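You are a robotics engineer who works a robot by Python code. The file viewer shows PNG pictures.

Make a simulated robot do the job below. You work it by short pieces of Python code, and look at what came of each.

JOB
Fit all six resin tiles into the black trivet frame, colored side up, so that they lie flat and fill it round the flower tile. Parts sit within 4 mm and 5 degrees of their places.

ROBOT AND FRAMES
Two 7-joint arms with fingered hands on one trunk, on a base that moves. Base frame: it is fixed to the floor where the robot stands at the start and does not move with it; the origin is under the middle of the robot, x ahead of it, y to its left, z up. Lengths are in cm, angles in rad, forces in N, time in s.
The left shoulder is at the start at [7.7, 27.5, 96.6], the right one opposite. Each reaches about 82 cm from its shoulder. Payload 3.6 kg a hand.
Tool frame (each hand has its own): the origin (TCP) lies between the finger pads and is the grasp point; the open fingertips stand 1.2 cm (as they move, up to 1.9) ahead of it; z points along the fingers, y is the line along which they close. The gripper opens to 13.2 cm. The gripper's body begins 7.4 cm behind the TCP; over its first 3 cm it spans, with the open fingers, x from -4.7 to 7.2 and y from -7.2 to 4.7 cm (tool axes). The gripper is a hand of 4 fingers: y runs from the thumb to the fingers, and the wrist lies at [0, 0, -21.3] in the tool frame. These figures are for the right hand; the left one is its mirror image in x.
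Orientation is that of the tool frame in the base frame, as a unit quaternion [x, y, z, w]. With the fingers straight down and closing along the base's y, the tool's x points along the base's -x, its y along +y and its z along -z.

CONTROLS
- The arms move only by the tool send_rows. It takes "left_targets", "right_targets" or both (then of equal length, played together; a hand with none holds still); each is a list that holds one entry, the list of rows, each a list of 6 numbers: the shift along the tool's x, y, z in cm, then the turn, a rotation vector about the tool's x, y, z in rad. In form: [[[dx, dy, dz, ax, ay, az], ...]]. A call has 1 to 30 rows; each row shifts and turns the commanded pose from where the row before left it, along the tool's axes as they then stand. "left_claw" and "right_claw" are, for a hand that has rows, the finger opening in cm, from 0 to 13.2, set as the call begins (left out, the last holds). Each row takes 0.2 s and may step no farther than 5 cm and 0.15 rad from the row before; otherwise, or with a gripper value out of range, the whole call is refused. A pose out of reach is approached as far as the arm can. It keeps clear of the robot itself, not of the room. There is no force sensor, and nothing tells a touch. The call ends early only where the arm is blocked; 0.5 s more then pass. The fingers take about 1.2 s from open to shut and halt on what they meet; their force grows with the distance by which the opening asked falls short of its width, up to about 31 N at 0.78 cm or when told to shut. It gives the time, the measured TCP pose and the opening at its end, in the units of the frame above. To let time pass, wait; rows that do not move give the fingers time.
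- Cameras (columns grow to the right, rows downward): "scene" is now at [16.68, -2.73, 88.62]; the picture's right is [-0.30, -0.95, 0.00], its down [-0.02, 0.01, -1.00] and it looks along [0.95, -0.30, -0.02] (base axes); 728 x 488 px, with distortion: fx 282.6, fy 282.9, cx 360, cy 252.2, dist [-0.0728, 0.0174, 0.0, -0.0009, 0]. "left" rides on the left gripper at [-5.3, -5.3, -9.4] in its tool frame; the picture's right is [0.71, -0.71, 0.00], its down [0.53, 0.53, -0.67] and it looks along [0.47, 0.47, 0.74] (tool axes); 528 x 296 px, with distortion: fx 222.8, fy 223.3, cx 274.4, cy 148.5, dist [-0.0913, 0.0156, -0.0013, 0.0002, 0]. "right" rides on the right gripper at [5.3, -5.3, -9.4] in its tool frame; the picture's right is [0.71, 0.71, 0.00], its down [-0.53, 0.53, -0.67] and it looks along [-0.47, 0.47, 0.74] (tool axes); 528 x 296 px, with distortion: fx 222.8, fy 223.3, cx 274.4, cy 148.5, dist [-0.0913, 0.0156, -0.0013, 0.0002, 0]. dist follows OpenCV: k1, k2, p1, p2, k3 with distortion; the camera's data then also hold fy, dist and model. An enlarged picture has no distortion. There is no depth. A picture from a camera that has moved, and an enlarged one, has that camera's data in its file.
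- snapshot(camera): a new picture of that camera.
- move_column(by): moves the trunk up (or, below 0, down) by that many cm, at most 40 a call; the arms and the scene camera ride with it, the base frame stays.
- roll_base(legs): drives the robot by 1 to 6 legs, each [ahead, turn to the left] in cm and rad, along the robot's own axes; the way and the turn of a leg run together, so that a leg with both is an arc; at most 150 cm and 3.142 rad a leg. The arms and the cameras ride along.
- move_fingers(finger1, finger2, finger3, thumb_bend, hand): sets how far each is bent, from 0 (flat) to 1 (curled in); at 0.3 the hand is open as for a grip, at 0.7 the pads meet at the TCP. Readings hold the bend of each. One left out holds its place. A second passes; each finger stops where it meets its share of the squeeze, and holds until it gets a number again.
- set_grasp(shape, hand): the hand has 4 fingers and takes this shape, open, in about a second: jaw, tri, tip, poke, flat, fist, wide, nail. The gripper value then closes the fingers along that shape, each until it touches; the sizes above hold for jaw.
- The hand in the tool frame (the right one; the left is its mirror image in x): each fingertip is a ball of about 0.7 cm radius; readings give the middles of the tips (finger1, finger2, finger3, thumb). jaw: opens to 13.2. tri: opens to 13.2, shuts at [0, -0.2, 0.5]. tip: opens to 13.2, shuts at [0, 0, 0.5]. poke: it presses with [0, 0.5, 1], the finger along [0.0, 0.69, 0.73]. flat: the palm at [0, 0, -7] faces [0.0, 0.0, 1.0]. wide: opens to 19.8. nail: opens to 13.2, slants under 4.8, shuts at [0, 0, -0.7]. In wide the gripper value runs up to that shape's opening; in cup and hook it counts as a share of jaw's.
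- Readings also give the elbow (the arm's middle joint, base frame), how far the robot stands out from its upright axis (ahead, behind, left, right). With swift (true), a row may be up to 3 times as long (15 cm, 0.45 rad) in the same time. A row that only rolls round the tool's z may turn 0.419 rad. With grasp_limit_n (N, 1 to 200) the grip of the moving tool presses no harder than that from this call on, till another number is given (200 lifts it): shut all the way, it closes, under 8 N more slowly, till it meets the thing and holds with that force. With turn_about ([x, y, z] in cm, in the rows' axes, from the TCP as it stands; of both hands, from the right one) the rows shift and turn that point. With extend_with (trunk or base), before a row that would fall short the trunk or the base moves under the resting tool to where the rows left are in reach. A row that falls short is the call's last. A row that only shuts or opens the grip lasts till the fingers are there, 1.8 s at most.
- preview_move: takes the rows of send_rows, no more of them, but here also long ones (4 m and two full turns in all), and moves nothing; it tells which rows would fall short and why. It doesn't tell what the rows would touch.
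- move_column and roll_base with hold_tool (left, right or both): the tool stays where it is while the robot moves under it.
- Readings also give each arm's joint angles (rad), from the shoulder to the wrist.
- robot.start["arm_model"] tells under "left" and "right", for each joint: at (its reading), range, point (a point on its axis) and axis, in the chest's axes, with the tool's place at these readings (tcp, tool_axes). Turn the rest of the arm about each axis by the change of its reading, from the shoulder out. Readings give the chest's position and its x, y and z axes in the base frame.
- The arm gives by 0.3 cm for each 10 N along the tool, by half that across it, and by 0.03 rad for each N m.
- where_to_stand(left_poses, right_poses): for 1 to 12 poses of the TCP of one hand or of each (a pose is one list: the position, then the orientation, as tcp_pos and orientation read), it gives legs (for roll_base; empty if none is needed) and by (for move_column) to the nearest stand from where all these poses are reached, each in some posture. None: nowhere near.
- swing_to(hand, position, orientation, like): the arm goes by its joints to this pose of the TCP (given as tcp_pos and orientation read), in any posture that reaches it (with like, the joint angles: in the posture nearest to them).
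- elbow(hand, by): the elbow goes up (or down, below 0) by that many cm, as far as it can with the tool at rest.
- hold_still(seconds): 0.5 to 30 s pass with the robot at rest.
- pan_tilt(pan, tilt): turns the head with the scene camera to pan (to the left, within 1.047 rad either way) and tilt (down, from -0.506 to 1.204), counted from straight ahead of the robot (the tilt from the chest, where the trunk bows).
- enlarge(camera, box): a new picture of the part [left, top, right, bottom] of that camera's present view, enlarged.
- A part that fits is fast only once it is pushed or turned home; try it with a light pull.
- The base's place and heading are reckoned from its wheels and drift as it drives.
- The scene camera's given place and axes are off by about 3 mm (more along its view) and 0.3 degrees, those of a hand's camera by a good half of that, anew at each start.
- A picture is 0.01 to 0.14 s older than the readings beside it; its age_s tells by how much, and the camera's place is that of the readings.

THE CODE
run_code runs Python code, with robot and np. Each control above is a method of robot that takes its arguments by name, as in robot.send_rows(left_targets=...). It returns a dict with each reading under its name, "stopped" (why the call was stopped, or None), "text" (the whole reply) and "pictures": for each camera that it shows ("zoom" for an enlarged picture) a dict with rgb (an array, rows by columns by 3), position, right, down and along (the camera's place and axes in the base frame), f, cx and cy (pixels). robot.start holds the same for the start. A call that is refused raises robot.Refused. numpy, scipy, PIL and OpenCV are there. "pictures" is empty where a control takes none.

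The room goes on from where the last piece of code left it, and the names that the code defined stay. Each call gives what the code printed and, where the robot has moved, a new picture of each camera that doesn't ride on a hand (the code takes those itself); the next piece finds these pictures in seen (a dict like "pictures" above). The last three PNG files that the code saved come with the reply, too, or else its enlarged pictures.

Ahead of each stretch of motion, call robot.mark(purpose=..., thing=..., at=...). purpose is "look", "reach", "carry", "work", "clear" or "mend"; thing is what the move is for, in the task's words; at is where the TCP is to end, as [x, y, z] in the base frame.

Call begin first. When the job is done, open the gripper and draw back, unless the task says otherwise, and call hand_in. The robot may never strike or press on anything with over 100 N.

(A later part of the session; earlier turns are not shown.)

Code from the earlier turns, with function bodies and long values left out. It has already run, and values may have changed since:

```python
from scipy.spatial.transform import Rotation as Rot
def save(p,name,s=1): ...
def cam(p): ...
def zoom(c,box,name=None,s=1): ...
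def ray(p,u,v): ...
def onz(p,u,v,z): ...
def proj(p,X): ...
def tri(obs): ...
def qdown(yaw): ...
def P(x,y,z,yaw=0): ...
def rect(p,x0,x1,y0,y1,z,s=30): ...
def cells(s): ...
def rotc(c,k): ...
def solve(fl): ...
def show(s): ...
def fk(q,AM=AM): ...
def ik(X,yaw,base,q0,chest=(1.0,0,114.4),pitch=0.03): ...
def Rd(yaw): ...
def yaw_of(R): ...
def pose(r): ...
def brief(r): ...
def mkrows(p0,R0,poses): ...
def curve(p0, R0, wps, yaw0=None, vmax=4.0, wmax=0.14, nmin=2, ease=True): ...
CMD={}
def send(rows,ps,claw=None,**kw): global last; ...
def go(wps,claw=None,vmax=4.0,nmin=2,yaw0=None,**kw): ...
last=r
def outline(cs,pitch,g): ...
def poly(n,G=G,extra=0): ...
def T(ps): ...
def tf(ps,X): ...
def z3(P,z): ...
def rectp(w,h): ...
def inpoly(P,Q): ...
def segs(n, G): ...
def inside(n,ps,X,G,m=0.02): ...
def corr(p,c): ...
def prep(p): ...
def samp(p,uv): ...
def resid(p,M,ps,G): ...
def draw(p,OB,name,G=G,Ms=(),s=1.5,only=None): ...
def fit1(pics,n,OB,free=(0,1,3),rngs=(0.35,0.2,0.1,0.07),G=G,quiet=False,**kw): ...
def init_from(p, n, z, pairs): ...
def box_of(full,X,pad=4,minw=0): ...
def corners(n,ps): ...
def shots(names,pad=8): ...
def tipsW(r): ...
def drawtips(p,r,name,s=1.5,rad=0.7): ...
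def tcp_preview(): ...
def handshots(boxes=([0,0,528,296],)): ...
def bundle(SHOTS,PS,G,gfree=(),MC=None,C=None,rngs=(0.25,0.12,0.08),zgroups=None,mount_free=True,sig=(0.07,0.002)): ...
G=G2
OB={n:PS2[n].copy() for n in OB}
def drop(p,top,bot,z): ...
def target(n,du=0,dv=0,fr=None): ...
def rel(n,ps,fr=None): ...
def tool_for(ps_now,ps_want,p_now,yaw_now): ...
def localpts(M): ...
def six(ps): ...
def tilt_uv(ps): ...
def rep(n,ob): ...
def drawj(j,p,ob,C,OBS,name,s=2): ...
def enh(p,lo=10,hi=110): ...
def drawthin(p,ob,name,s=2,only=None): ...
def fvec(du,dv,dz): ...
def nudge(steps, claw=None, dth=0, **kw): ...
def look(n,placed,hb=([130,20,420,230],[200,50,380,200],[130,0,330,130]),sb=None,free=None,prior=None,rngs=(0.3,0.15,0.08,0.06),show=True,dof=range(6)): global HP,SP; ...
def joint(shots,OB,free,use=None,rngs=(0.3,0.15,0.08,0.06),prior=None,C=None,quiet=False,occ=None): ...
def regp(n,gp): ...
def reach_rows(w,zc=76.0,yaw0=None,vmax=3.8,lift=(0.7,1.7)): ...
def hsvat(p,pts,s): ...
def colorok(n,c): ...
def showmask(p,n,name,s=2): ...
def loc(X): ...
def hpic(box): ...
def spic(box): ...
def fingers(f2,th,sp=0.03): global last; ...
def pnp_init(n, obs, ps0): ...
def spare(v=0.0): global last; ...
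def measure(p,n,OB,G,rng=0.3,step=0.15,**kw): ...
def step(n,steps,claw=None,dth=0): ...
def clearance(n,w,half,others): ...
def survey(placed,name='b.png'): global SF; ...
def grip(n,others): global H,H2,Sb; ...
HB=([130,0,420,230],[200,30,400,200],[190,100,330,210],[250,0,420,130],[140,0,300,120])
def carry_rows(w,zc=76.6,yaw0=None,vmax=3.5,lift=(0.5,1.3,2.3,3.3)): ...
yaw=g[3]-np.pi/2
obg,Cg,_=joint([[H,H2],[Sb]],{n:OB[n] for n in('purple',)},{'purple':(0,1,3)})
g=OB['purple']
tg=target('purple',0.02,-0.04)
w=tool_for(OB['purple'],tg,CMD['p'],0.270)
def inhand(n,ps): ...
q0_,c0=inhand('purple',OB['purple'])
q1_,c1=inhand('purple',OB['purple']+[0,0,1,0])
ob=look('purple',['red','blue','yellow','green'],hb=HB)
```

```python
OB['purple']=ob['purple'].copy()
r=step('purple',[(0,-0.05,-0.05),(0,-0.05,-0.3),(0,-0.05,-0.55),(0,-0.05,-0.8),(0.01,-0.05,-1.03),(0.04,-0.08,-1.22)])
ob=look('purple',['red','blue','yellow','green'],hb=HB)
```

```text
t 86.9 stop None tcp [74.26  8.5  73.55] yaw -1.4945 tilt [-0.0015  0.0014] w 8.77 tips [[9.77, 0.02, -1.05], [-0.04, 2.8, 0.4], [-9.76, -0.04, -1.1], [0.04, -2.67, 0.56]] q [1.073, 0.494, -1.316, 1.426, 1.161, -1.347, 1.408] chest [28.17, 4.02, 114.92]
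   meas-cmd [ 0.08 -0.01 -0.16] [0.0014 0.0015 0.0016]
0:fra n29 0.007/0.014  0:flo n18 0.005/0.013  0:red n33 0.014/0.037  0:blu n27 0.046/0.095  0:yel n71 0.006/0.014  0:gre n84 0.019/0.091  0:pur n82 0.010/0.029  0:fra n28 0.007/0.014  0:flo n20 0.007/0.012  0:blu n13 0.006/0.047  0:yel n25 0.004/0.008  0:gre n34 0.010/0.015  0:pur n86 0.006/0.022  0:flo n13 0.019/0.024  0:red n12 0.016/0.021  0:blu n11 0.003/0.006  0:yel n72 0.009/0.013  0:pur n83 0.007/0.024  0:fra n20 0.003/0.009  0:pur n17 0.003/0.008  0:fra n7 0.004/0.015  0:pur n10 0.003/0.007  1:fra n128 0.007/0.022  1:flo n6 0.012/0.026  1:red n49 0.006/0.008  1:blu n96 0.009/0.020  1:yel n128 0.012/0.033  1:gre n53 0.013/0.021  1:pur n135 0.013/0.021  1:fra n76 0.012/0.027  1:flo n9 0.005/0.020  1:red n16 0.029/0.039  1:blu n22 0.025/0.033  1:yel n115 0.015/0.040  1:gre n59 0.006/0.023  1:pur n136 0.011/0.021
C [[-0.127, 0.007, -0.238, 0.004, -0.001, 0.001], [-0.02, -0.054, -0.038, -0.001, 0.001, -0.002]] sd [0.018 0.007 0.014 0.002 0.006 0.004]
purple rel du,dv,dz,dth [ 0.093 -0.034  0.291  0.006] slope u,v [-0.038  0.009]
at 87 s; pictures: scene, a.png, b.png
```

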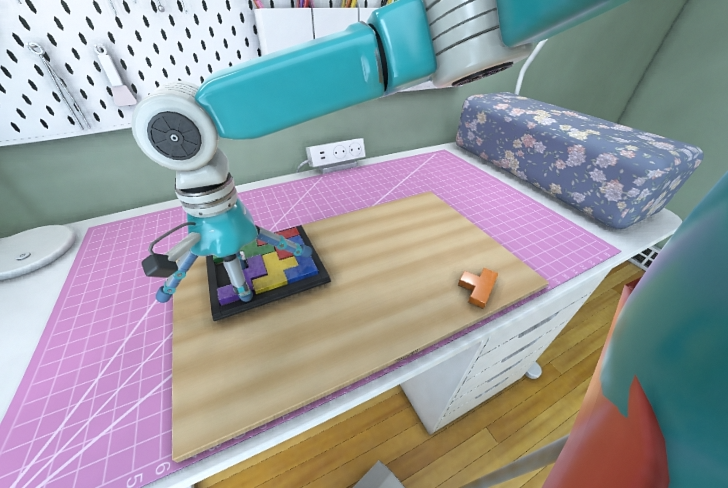

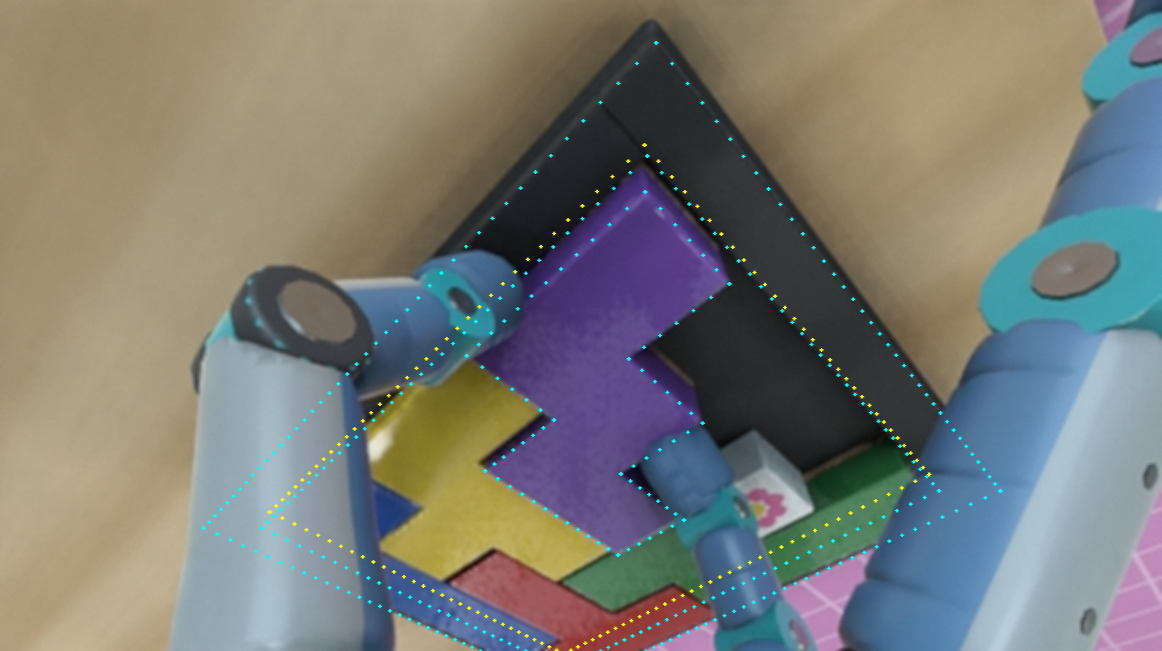

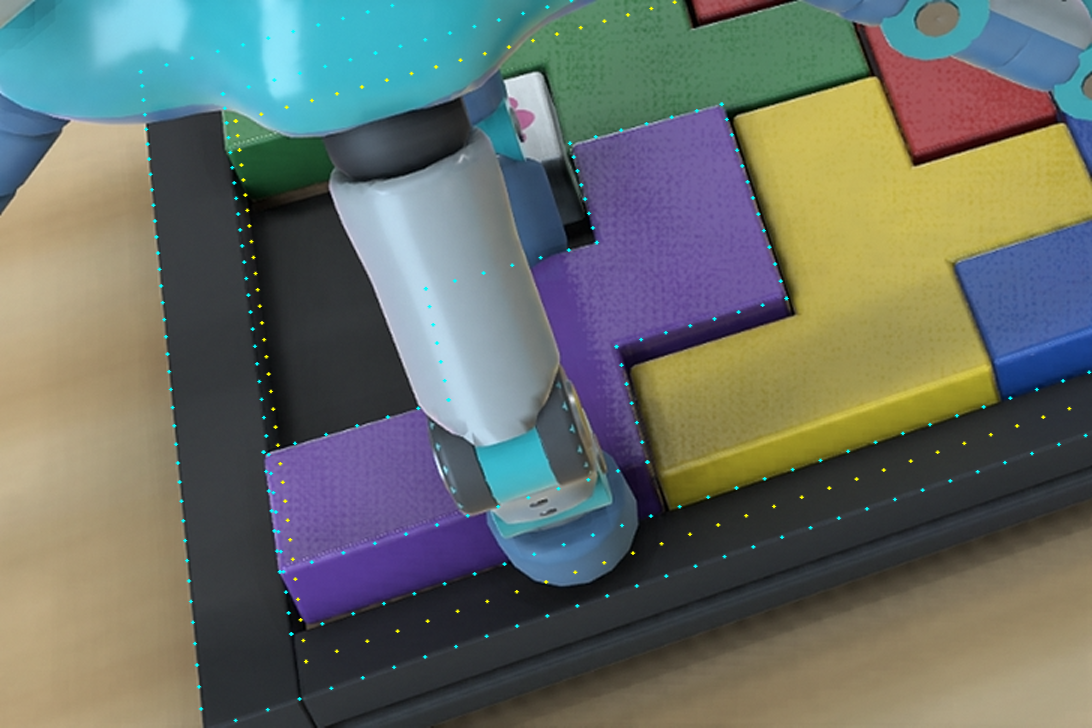

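```python
OB['purple']=ob['purple'].copy()
r=step('purple',[(0.07,-0.06,0.0)],dth=-0.002)
robot.mark(purpose='clear',thing='purple tile',at=[float(CMD['p'][0]),float(CMD['p'][1]),75.5])
r=nudge([(0,0,0)],claw=5.2)
OB['purple']=target('purple',0.1,-0.08)
Sq=spic([200,245,300,315]);drawthin(Sq,OB,'c.png',1.5,only=['purple'])
```

```text
t 87.2 stop None tcp [74.28  8.51 73.56] yaw -1.4945 tilt [-0.0001  0.0028] w 8.77 tips [[9.77, 0.02, -1.05], [-0.04, 2.8, 0.4], [-9.76, -0.04, -1.1], [0.04, -2.67, 0.56]] q [1.073, 0.494, -1.314, 1.424, 1.161, -1.347, 1.407] chest [28.17, 4.02, 114.92]
   meas-cmd [ 0.16  0.07 -0.15] [0.0028 0.0001 0.0036]
t 88.5 stop None tcp [74.22  8.52 73.6 ] yaw -1.4945 tilt [-0.0015  0.0014] w 5.1 tips [[9.72, -0.05, -1.01], [0.01, 3.26, 0.49], [-9.72, 0.03, -1.04], [0.04, -3.25, 0.44]] q [1.072, 0.496, -1.314, 1.429, 1.161, -1.349, 1.408] chest [28.17, 4.02, 114.92]
   meas-cmd [ 0.1   0.08 -0.11] [0.0014 0.0015 0.0036]
at 89 s; pictures: scene, c.png
```

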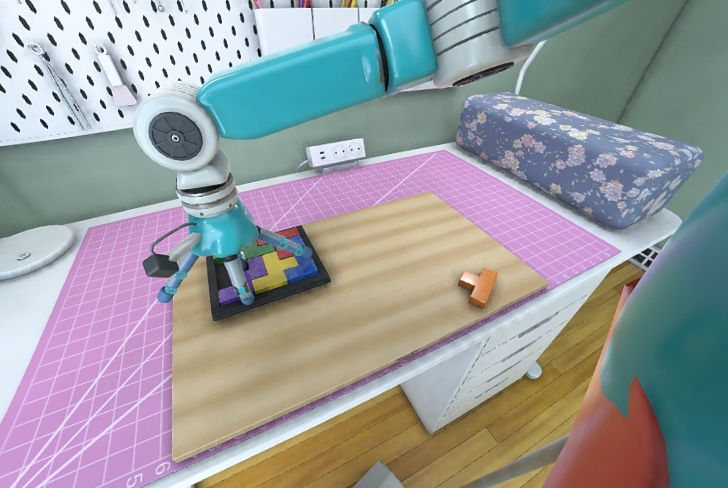

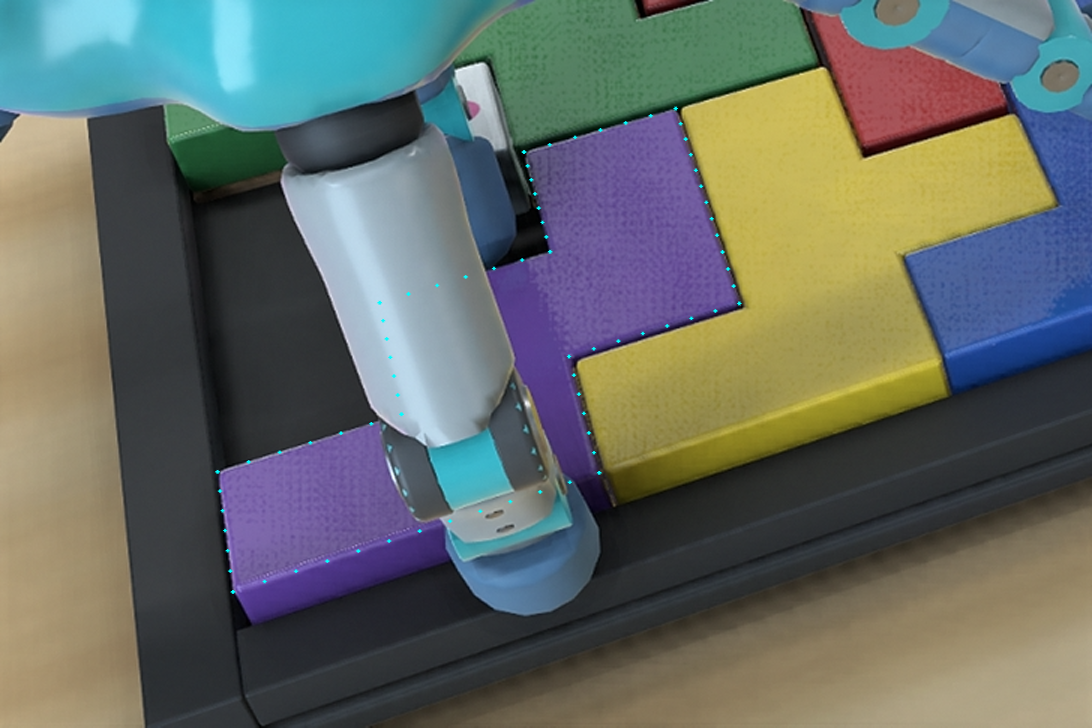

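```python
g=OB['orange'];yaw=g[3]-np.pi
w=[g[0],g[1],73.9,yaw]
CMD['p']=CMD['p']+np.array([0.06,0.05,-0.12])
r=nudge([(0,0,0.6),(0,0,1.5)])
rows,ps=reach_rows(w,lift=(0.7,),zc=76.3);print(len(rows),robot.preview_move(right_targets=[rows])['text'])
robot.mark(purpose='reach',thing='orange tile',at=[float(w[0]),float(w[1]),72.38])
r=send(rows,ps,claw=6.2)
ob,C_,OBS=survey(['red','blue','yellow','green','purple'])
H=hpic([130,0,420,230]);H2=hpic([200,30,400,200]);Sb=spic([435,250,525,320])
obg,Cg,_=joint([[H,H2],[Sb]],{n:OB[n] for n in('orange',)},{'orange':(0,1,3)});print(obg['orange'],OB['orange'])
drawthin(corr(H,Cg[0]),obg,'a.png',2);drawthin(corr(Sb,Cg[1]),obg,'c.png',1.5)
```

```text
t 89.4 stop None tcp [74.21  8.44 75.19] yaw -1.4945 tilt [-0.0001  0.0028] w 5.21 tips [[9.72, -0.05, -1.01], [0.01, 3.26, 0.49], [-9.72, 0.03, -1.04], [0.07, -3.36, 0.52]] q [1.087, 0.515, -1.299, 1.468, 1.175, -1.377, 1.424] chest [28.17, 4.01, 114.92]
   meas-cmd [ 0.03 -0.05  0.1 ] [0.0028 0.0001 0.0036]
11 every row is in reach
right fingertips at the last pose, as now bent (base frame): [[57.1, -16.0, 75.0], [65.2, -22.2, 73.5], [68.0, -32.1, 75.0], [59.8, -25.9, 73.5]]
t 92.0 stop None tcp [ 62.59 -24.07  74.28] yaw -0.9738 tilt [-0.0046 -0.0044] w 6.19 tips [[9.72, -0.05, -1.01], [-0.07, 3.73, 0.51], [-9.72, 0.03, -1.04], [0.0, -3.8, 0.53]] q [0.682, 1.497, -1.473, 2.304, 0.916, -0.983, 0.913] chest [28.14, 4.0, 114.95]
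   meas-cmd [ 0.02 -0.07  0.38] [-0.0044  0.0046 -0.0006]
0:fra n163 0.004/0.006  0:flo n62 0.006/0.013  0:red n95 0.008/0.013  0:blu n113 0.006/0.010  0:yel n128 0.010/0.013  0:gre n133 0.011/0.018  0:pur n115 0.011/0.017  0:fra n58 0.003/0.005  0:flo n20 0.011/0.034  0:red n119 0.006/0.021  0:blu n111 0.003/0.017  0:yel n77 0.002/0.004  0:gre n81 0.006/0.013  0:pur n39 0.006/0.011  0:fra n41 0.006/0.009  0:red n27 0.006/0.033  0:blu n82 0.006/0.022  0:yel n120 0.005/0.024  0:gre n28 0.018/0.028  0:pur n15 0.016/0.019  0:fra n71 0.003/0.007  0:flo n62 0.004/0.028  0:red n35 0.022/0.033  0:yel n100 0.005/0.017  0:gre n169 0.006/0.028  0:pur n83 0.006/0.009  0:fra n70 0.006/0.010  0:flo n15 0.012/0.013  0:yel n65 0.010/0.027  0:pur n96 0.007/0.028
C [[0.015, -0.06, -0.023, -0.001, 0.0, -0.001]] sd [0.01  0.006 0.002 0.01  0.006 0.001]
red rel du,dv,dz,dth [ 0.019  0.062 -0.011 -0.006] slope u,v [-0.  0.]
blue rel du,dv,dz,dth [-0.024 -0.032 -0.     0.002] slope u,v [-0.  0.]
yellow rel du,dv,dz,dth [ 0.05  -0.101 -0.     0.002] slope u,v [-0.  0.]
green rel du,dv,dz,dth [-0.01  -0.017 -0.    -0.011] slope u,v [-0.  0.]
purple rel du,dv,dz,dth [ 0.103 -0.081 -0.     0.001] slope u,v [-0.  0.]
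flower rel du,dv,dz,dth [-0.004 -0.032 -0.    -0.002] slope u,v [-0.  0.]
0:ora n71 0.011/0.022  0:ora n75 0.013/0.021  1:ora n84 0.009/0.030
C [[-0.028, 0.037, -0.08, -0.001, -0.0, -0.0], [-0.03, -0.012, 0.016, 0.001, -0.001, -0.0]] sd [0.09  0.09  0.003]
[ 62.65682994 -23.90754335  71.91537483   2.16897478   0.
   0.        ] [ 62.57368963 -23.99631806  71.91537483   2.16836012]
at 92 s; pictures: scene, b.png, a.png, c.png
```

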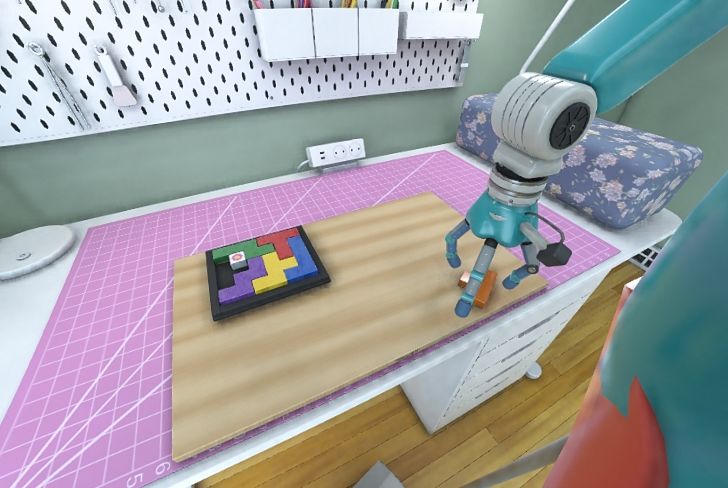

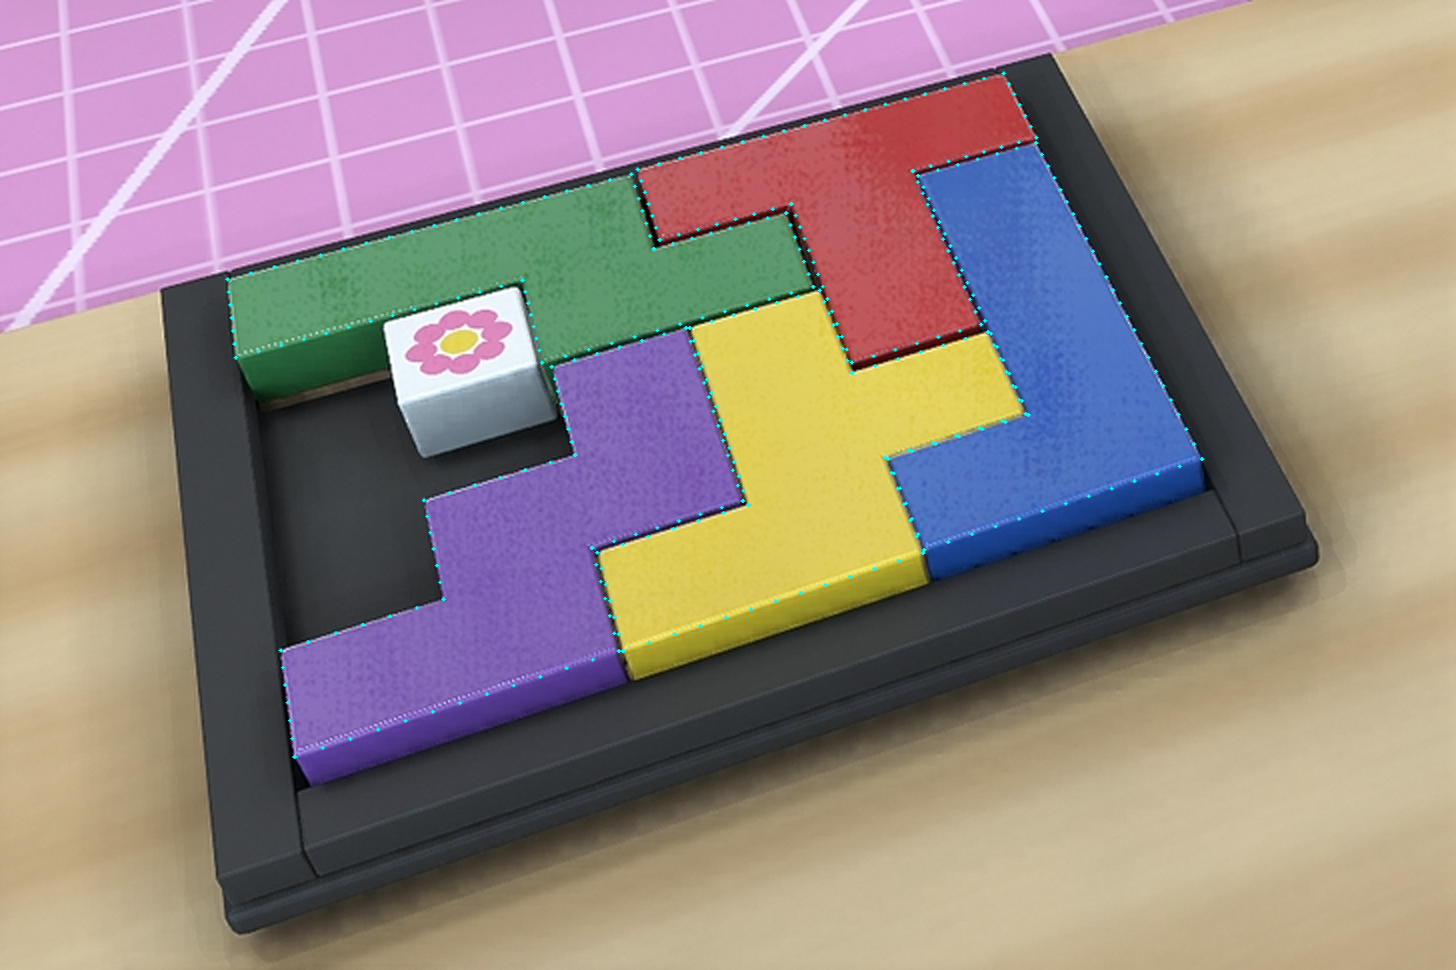

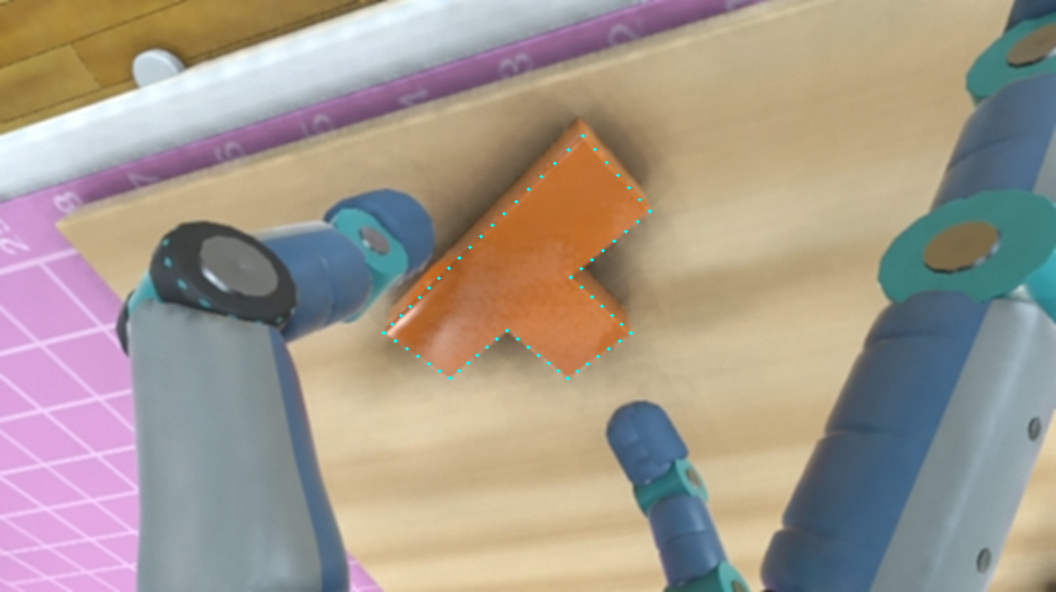

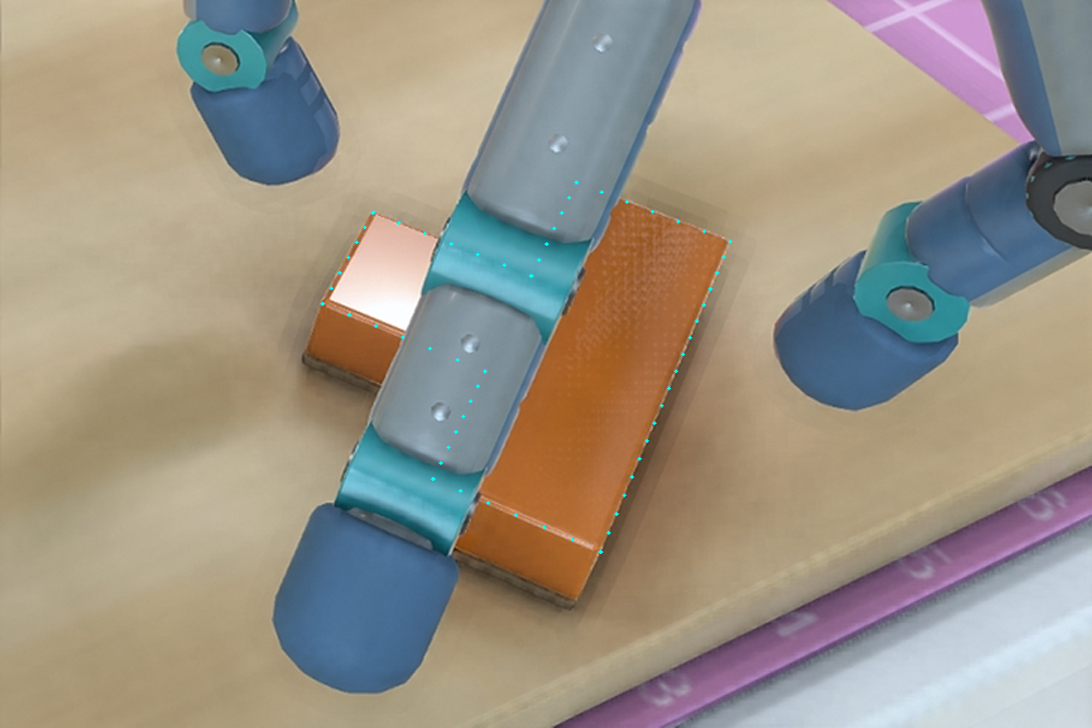

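```python
for m in('red','blue','yellow','green','purple'): OB[m]=ob[m][:4].copy()
OB['orange']=obg['orange'][:4].copy()
Mt=np.array([[0.7071,0.7071,0],[-0.526,0.526,-0.668],[-0.4725,0.4725,0.744]])
def to_tool(c): return (np.array([5.3,-5.3,-9.4])+Mt.T@(c+np.array([-0.03,-0.149,-0.134]))).round(3)
print('purple at grip',to_tool(c0),to_tool(c1))
q,c=inhand('orange',OB['orange']);print(q.round(3),'orange now',to_tool(c))
H=hpic([130,0,420,230]);H2=hpic([200,30,400,200])
q,_=fit1([H,H2],'orange',OB,free=(0,1,2,3),G=G,rngs=(0.3,0.2,0.1));M=np.array([H['right'],H['down'],H['along']]);print(to_tool(M@(q[:3]-H['position'])),H['position'],H['along'])
print(tcp_preview()[[1,3]].mean(0),CMD['p'])
```

```text
purple at grip [-0.105  0.161  0.33 ] [-0.126  0.176  0.359]
[ 6.2656e+01 -2.3890e+01  7.1868e+01  2.1770e+00  1.0000e-02  2.3000e-02] orange now [0.18  0.189 2.228]
orange [ 62.686 -23.883  71.803   2.167] n 190 mad 0.011
[0.17  0.218 2.293] [ 55.02731851 -22.65491359  83.48232087] [ 0.65679261 -0.13062108 -0.74265862]
[ 62.55 -24.05  73.5 ] [ 62.57368963 -23.99631806  73.9       ]
at 92 s; pictures: scene, 351_zoom.png, 352_zoom.png, 353_zoom.png
```

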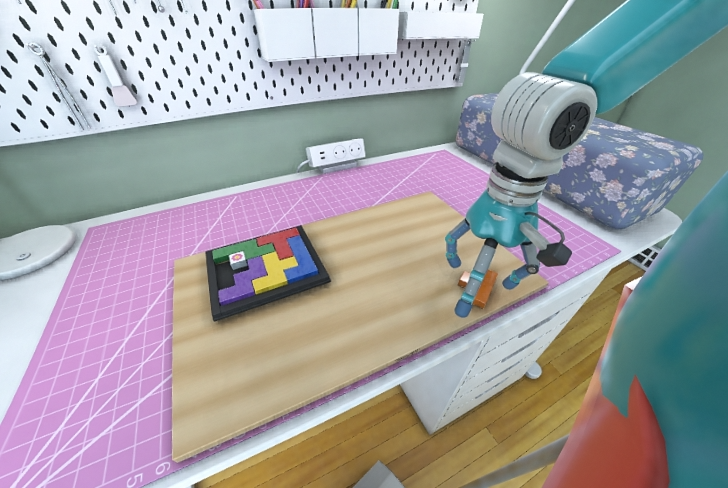

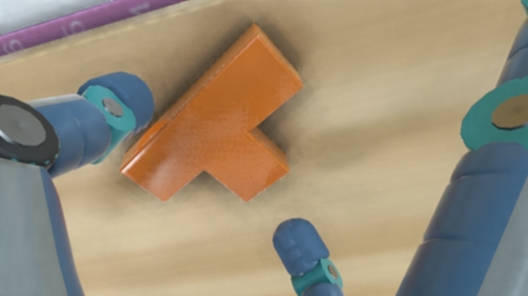

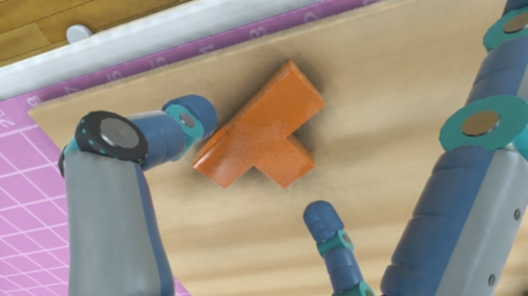

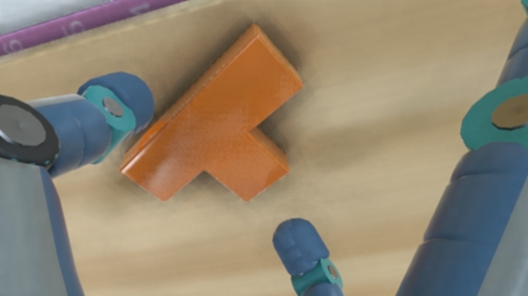

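```python
p0=CMD['p'].copy();d=CMD['R'].apply([0.13,0.08,0])
ps=[(p0+d*a+[0,0,dz],CMD['R']) for a,dz in((0.6,-0.6),(1,-1.3),(1,-1.82))]
r=send(mkrows(p0,CMD['R'],ps),ps)
q,c=inhand('orange',OB['orange']);print(q.round(3),'orange now',to_tool(c))
if 0.3<to_tool(c)[2]<0.52:
    ob=grip('orange',[])
    q0_,c0=inhand('orange',ob['orange']);print(to_tool(c0))
```

```text
t 92.9 stop None tcp [ 62.46 -23.95  72.35] yaw -0.9765 tilt [-0.0028 -0.0053] w 6.19 tips [[9.72, -0.05, -1.01], [-0.07, 3.73, 0.51], [-9.72, 0.03, -1.04], [0.0, -3.8, 0.53]] q [0.654, 1.449, -1.48, 2.255, 0.878, -0.969, 0.923] chest [28.14, 4.0, 114.95]
   meas-cmd [-0.11 -0.11  0.27] [-0.0053  0.0028 -0.0033]
[ 6.2614e+01 -2.3931e+01  7.2145e+01  2.1900e+00  3.3000e-02  2.9000e-02] orange now [0.093 0.036 0.246]
at 93 s; pictures: scene, 357_zoom.png, 358_zoom.png
```

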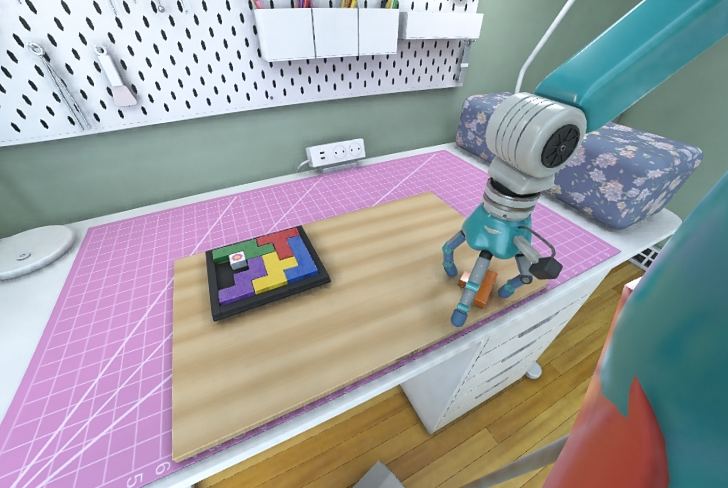

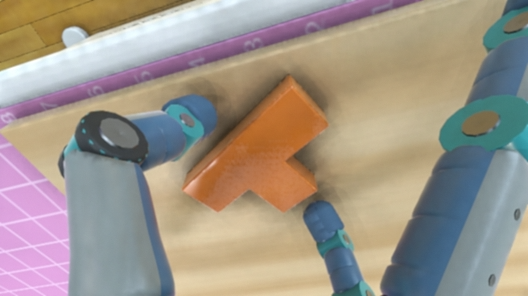

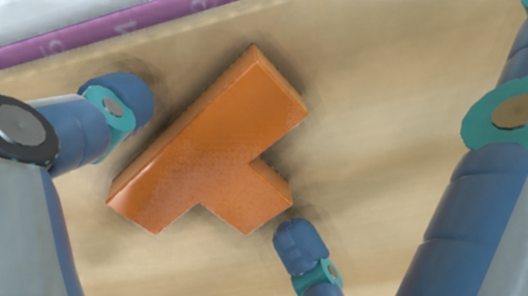

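```python
H=hpic([130,0,420,230]);H2=hpic([200,50,360,180]);Sb=spic([435,250,525,320])
q,_=fit1([H,H2],'orange',OB,free=(0,1,2,3),G=G,rngs=(0.3,0.2,0.1));M=np.array([H['right'],H['down'],H['along']]);print(to_tool(M@(q[:3]-H['position'])),H['position'])
print(tcp_preview()[[1,3]].mean(0))
drawthin(H2,{'orange':q},'a.png',2);drawtips(Sb,last,'b.png')
```

```text
orange [ 62.685 -23.889  72.016   2.166] n 198 mad 0.016
[0.089 0.119 0.376] [ 55.04722089 -22.54475892  81.76187368]
[ 62.55 -23.9   71.7 ]
at 93 s; pictures: scene, a.png, b.png
```

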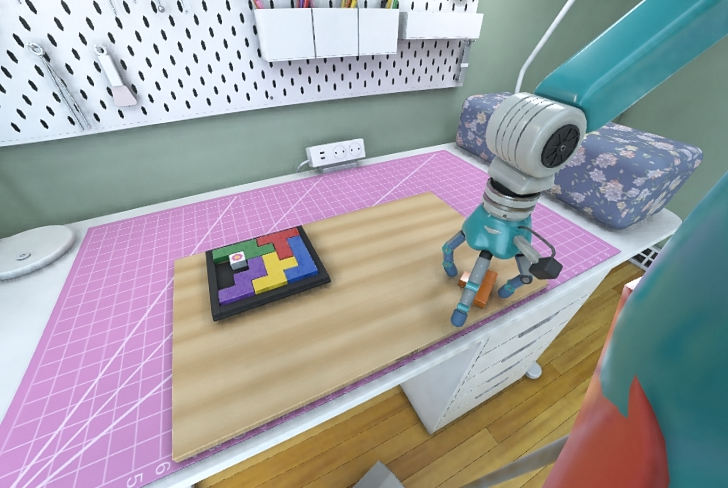

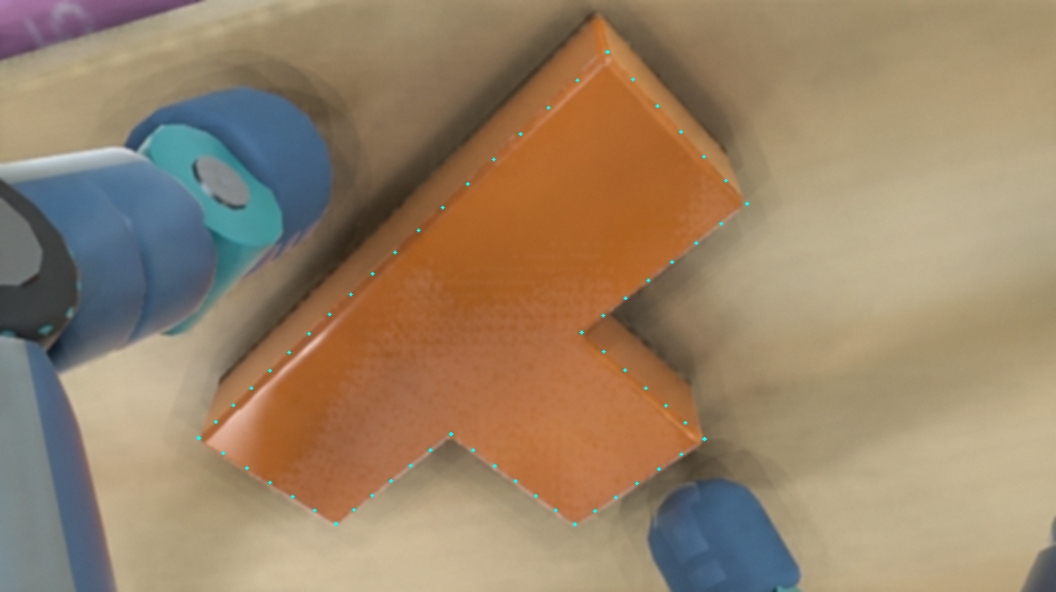

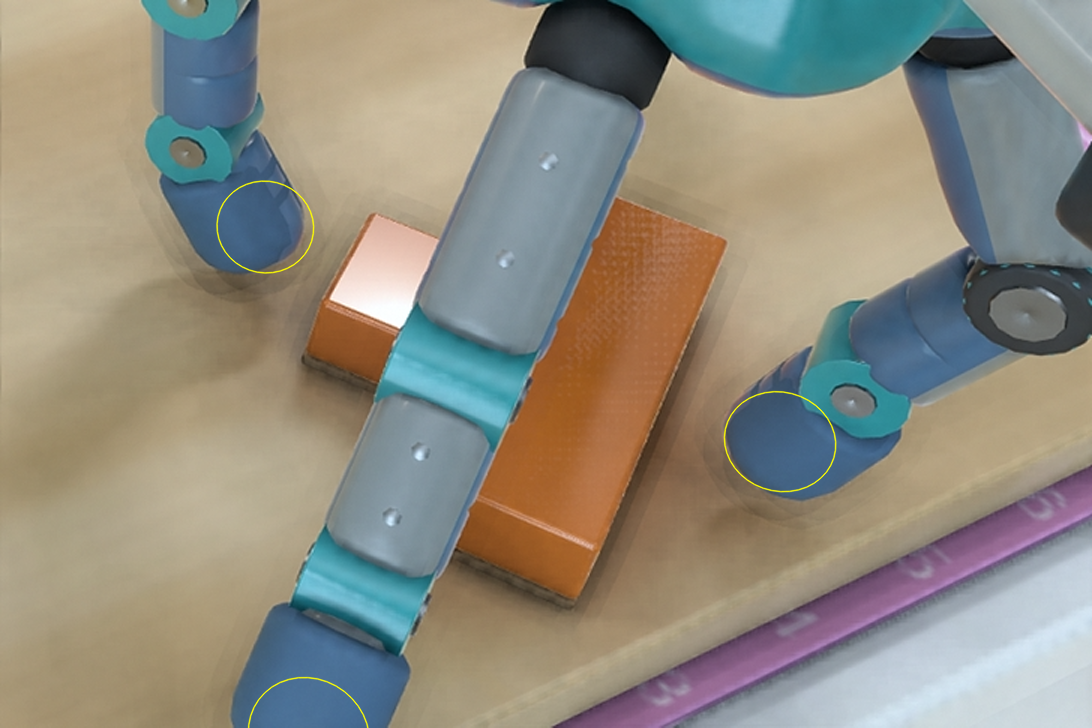

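```python
OB['orange']=np.r_[q[:2],71.915,q[3]]
ob=grip('orange',[])
q0_,c0=inhand('orange',ob['orange']);print(to_tool(c0))
OB['orange']=ob['orange'][:4].copy()
CMD['p']=np.array([62.53,-23.92,72.3]);CMD['R']=Rot.from_rotvec([-0.003,0.002,0])*Rd(-0.975)
tg=target('orange',0.02,-0.03);tg[2]+=1.75
w=tool_for(OB['orange'],tg,CMD['p'],-0.975);print(tg,w)
print(ik(w[:3],w[3],(27.45,3.585,0.34),np.array([1.1,0.47,-1.3,1.3,1.2,-1.35,2.9]))[0].round(2))
robot.mark(purpose='carry',thing='orange tile',at=[float(w[0]),float(w[1]),float(w[2]-0.9)])
r=nudge([(0,0,0.4),(0,0,1.0)])
q1_,c1=inhand('orange',OB['orange']+[0,0,1,0]);print(q0_.round(3),q1_.round(3),(c1-c0).round(3),tilt_uv(q1_))
rows,ps=carry_rows(w,lift=(0.8,1.8));pv=robot.preview_move(right_targets=[rows]);print(len(rows),pv['text'])
if np.linalg.norm(c1-c0)<0.2 and np.abs(tilt_uv(q1_)).max()<0.08 and 'every row is in reach' in pv['text']:
    r=send(rows,ps)
    OB['orange']=tg.copy()
    ob=look('orange',['red','blue','yellow','green','purple'],hb=HB)
```

```text
t 94.6 stop None tcp [ 62.47 -23.96  72.36] yaw -0.9765 tilt [-0.002 -0.008] w 4.38 tips [[8.78, 0.0, -0.31], [0.01, 2.79, 0.55], [-8.79, -0.03, -0.22], [-0.01, -2.55, 0.43]] q [0.654, 1.449, -1.48, 2.255, 0.878, -0.969, 0.923] chest [28.14, 4.0, 114.95]
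   meas-cmd [-0.1  -0.12  0.28] [-0.008   0.002  -0.0033]
[0.14, 0.58, 0.15, 0.57]
t 95.6 stop None tcp [ 62.46 -23.95  72.36] yaw -0.9765 tilt [-0.002 -0.008] w 8.69 tips [[9.69, 0.02, -1.06], [0.01, 2.79, 0.55], [-9.82, -0.01, -1.11], [-0.01, -2.55, 0.43]] q [0.654, 1.449, -1.48, 2.255, 0.878, -0.969, 0.923] chest [28.14, 4.0, 114.95]
   bend [0.04, 0.58, 0.0, 0.57] fingers
0:ora n69 0.020/0.036  0:ora n68 0.016/0.027  1:ora n71 0.008/0.032
C [[0.006, -0.05, -0.013, 0.0, 0.0, -0.001], [-0.003, -0.047, 0.021, 0.002, -0.0, -0.0]] sd [0.095 0.094 0.103 0.004 0.006 0.008]
[ 6.2638e+01 -2.3893e+01  7.2145e+01  2.1710e+00  4.0000e-03  1.0000e-02] [-0.006  0.008] was [ 62.685 -23.889  71.915   2.166]
[0.063 0.171 0.34 ]
[7.77838706e+01 1.00976877e+01 7.48413446e+01 6.88827122e-02] [77.81514522 10.20493354 74.99653693 -3.07754859]
[ 1.13  0.44 -1.28  1.26  1.22 -1.36  2.88]
t 96.4 stop None tcp [ 62.65 -23.82  73.13] yaw -0.9765 tilt [-0.002 -0.008] w 8.68 tips [[9.69, 0.02, -1.06], [0.01, 2.79, 0.55], [-9.82, -0.01, -1.11], [-0.01, -2.55, 0.43]] q [0.667, 1.47, -1.471, 2.281, 0.899, -0.981, 0.92] chest [28.14, 4.0, 114.95]
   meas-cmd [ 0.12  0.1  -0.17] [-0.005  -0.     -0.0015]
[ 6.2745e+01 -2.3885e+01  7.2064e+01  2.1490e+00 -2.4000e-02 -9.0000e-03] [ 6.2713e+01 -2.3852e+01  7.3013e+01  2.1450e+00 -2.9000e-02 -1.0000e-03] [-0.008  0.005 -0.003] [-0.01498507 -0.02538638]
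20 every row is in reach
right fingertips at the last pose, as now bent (base frame): [[87.4, 10.9, 76.1], [77.9, 7.5, 74.4], [68.0, 9.6, 76.0], [77.6, 12.9, 74.6]]
t 100.8 stop None tcp [77.66 10.28 74.87] yaw -3.0776 tilt [0.0019 0.0021] w 8.68 tips [[9.69, 0.02, -1.06], [0.01, 2.79, 0.55], [-9.82, -0.01, -1.11], [-0.01, -2.55, 0.43]] q [1.038, 0.398, -1.124, 1.246, 1.08, -1.454, 2.829] chest [28.17, 4.02, 114.93]
   meas-cmd [-0.16  0.08 -0.13] [ 0.0021 -0.0019 -0.    ]
0:fra n64 0.033/0.037  0:flo n22 0.015/0.017  0:red n63 0.021/0.052  0:blu n53 0.040/0.094  0:yel n39 0.017/0.024  0:gre n131 0.016/0.022  0:pur n70 0.009/0.025  0:ora n60 0.008/0.027  0:fra n43 0.011/0.014  0:flo n23 0.002/0.005  0:red n60 0.008/0.041  0:yel n14 0.005/0.008  0:gre n123 0.010/0.018  0:pur n71 0.009/0.021  0:ora n57 0.006/0.014  0:fra n30 0.002/0.002  0:flo n20 0.006/0.007  0:red n10 0.027/0.028  0:yel n40 0.004/0.006  0:gre n37 0.006/0.050  0:pur n70 0.004/0.031  0:ora n52 0.005/0.014  0:fra n33 0.012/0.015  0:flo n27 0.002/0.009  0:red n13 0.004/0.013  0:gre n98 0.016/0.026  0:ora n16 0.008/0.023  0:fra n11 0.011/0.019  0:flo n4 0.024/0.049  0:gre n17 0.019/0.025  0:ora n12 0.005/0.049  1:fra n135 0.004/0.009  1:flo n12 0.011/0.013  1:red n86 0.005/0.008  1:blu n113 0.006/0.013  1:yel n128 0.009/0.018  1:gre n50 0.009/0.012  1:pur n76 0.009/0.026  1:ora n76 0.010/0.023  1:fra n37 0.006/0.009  1:flo n13 0.003/0.005  1:red n13 0.039/0.043  1:yel n58 0.008/0.028  1:gre n64 0.009/0.014  1:pur n83 0.007/0.045  1:ora n75 0.010/0.022
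C [[-0.292, 0.08, 0.119, 0.001, 0.002, -0.0], [0.017, -0.085, -0.009, -0.002, -0.0, -0.0]] sd [0.011 0.006 0.008 0.003 0.005 0.005]
orange rel du,dv,dz,dth [-0.176 -0.164  1.73  -0.003] slope u,v [0.008 0.007]
at 101 s; pictures: scene, a.png, b.png
```

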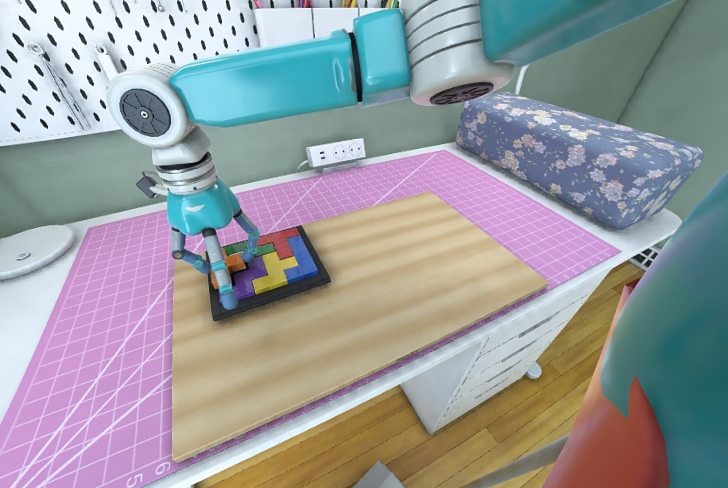

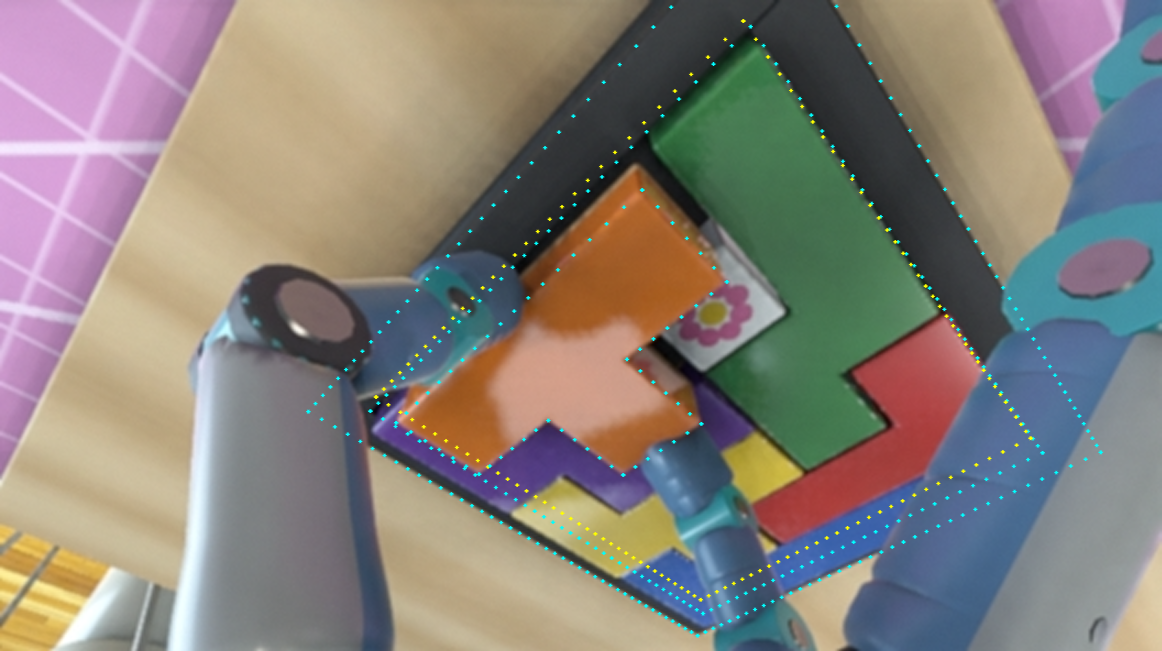

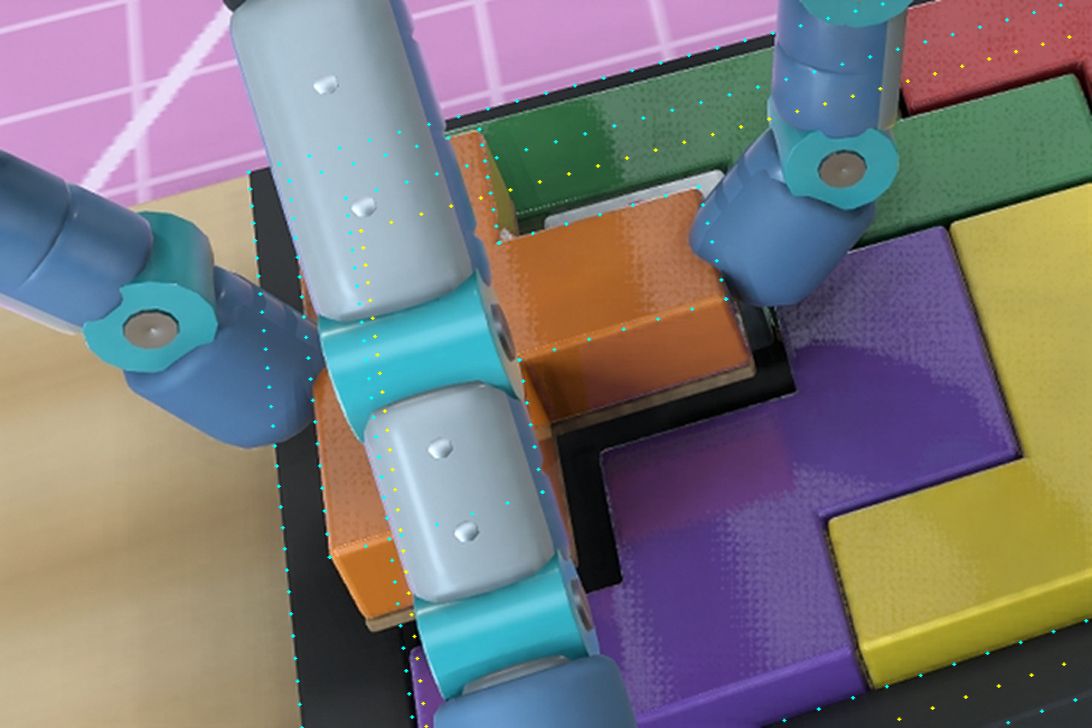

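```python
OB['orange']=ob['orange'].copy()
r=step('orange',[(0.09,0.06,-0.12),(0.16,0.10,-0.24)],dth=0.002)
ALL=['red','blue','yellow','green','purple']
ob=look('orange',ALL,hb=HB)
```

```text
t 101.3 stop None tcp [77.84 10.15 74.71] yaw -3.0776 tilt [0.002  0.0001] w 8.68 tips [[9.69, 0.02, -1.06], [0.01, 2.79, 0.55], [-9.82, -0.01, -1.11], [-0.01, -2.55, 0.43]] q [1.037, 0.398, -1.126, 1.241, 1.079, -1.449, 2.822] chest [28.17, 4.02, 114.93]
   meas-cmd [-0.09  0.1  -0.05] [ 0.0001 -0.002  -0.002 ]
0:fra n54 0.030/0.035  0:flo n17 0.015/0.020  0:red n62 0.020/0.053  0:blu n54 0.040/0.091  0:yel n41 0.014/0.020  0:gre n131 0.015/0.021  0:pur n71 0.011/0.026  0:ora n61 0.009/0.022  0:fra n41 0.009/0.012  0:flo n22 0.004/0.008  0:red n59 0.012/0.041  0:yel n10 0.007/0.010  0:gre n122 0.009/0.015  0:pur n71 0.010/0.022  0:ora n62 0.004/0.010  0:fra n29 0.002/0.004  0:flo n18 0.004/0.006  0:red n10 0.025/0.028  0:yel n42 0.004/0.007  0:gre n38 0.005/0.042  0:pur n70 0.004/0.030  0:ora n52 0.003/0.010  0:fra n22 0.013/0.022  0:flo n20 0.003/0.010  0:red n12 0.003/0.008  0:gre n95 0.015/0.025  0:ora n19 0.005/0.043  0:fra n10 0.022/0.024  0:flo n4 0.030/0.051  0:gre n19 0.018/0.026  0:ora n16 0.005/0.040  1:fra n135 0.004/0.008  1:flo n16 0.009/0.012  1:red n86 0.004/0.008  1:blu n113 0.006/0.012  1:yel n128 0.010/0.020  1:gre n53 0.009/0.011  1:pur n71 0.009/0.027  1:ora n83 0.014/0.030  1:fra n41 0.008/0.010  1:flo n16 0.005/0.011  1:red n13 0.037/0.044  1:yel n59 0.009/0.024  1:gre n65 0.009/0.015  1:pur n72 0.010/0.041  1:ora n82 0.013/0.019
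C [[-0.381, 0.124, 0.095, 0.002, 0.003, 0.0], [0.026, -0.072, -0.031, -0.002, -0.0, -0.0]] sd [0.009 0.007 0.008 0.003 0.005 0.005]
orange rel du,dv,dz,dth [-0.027 -0.091  1.542  0.002] slope u,v [0.01  0.011]
at 101 s; pictures: scene, a.png, b.png
```

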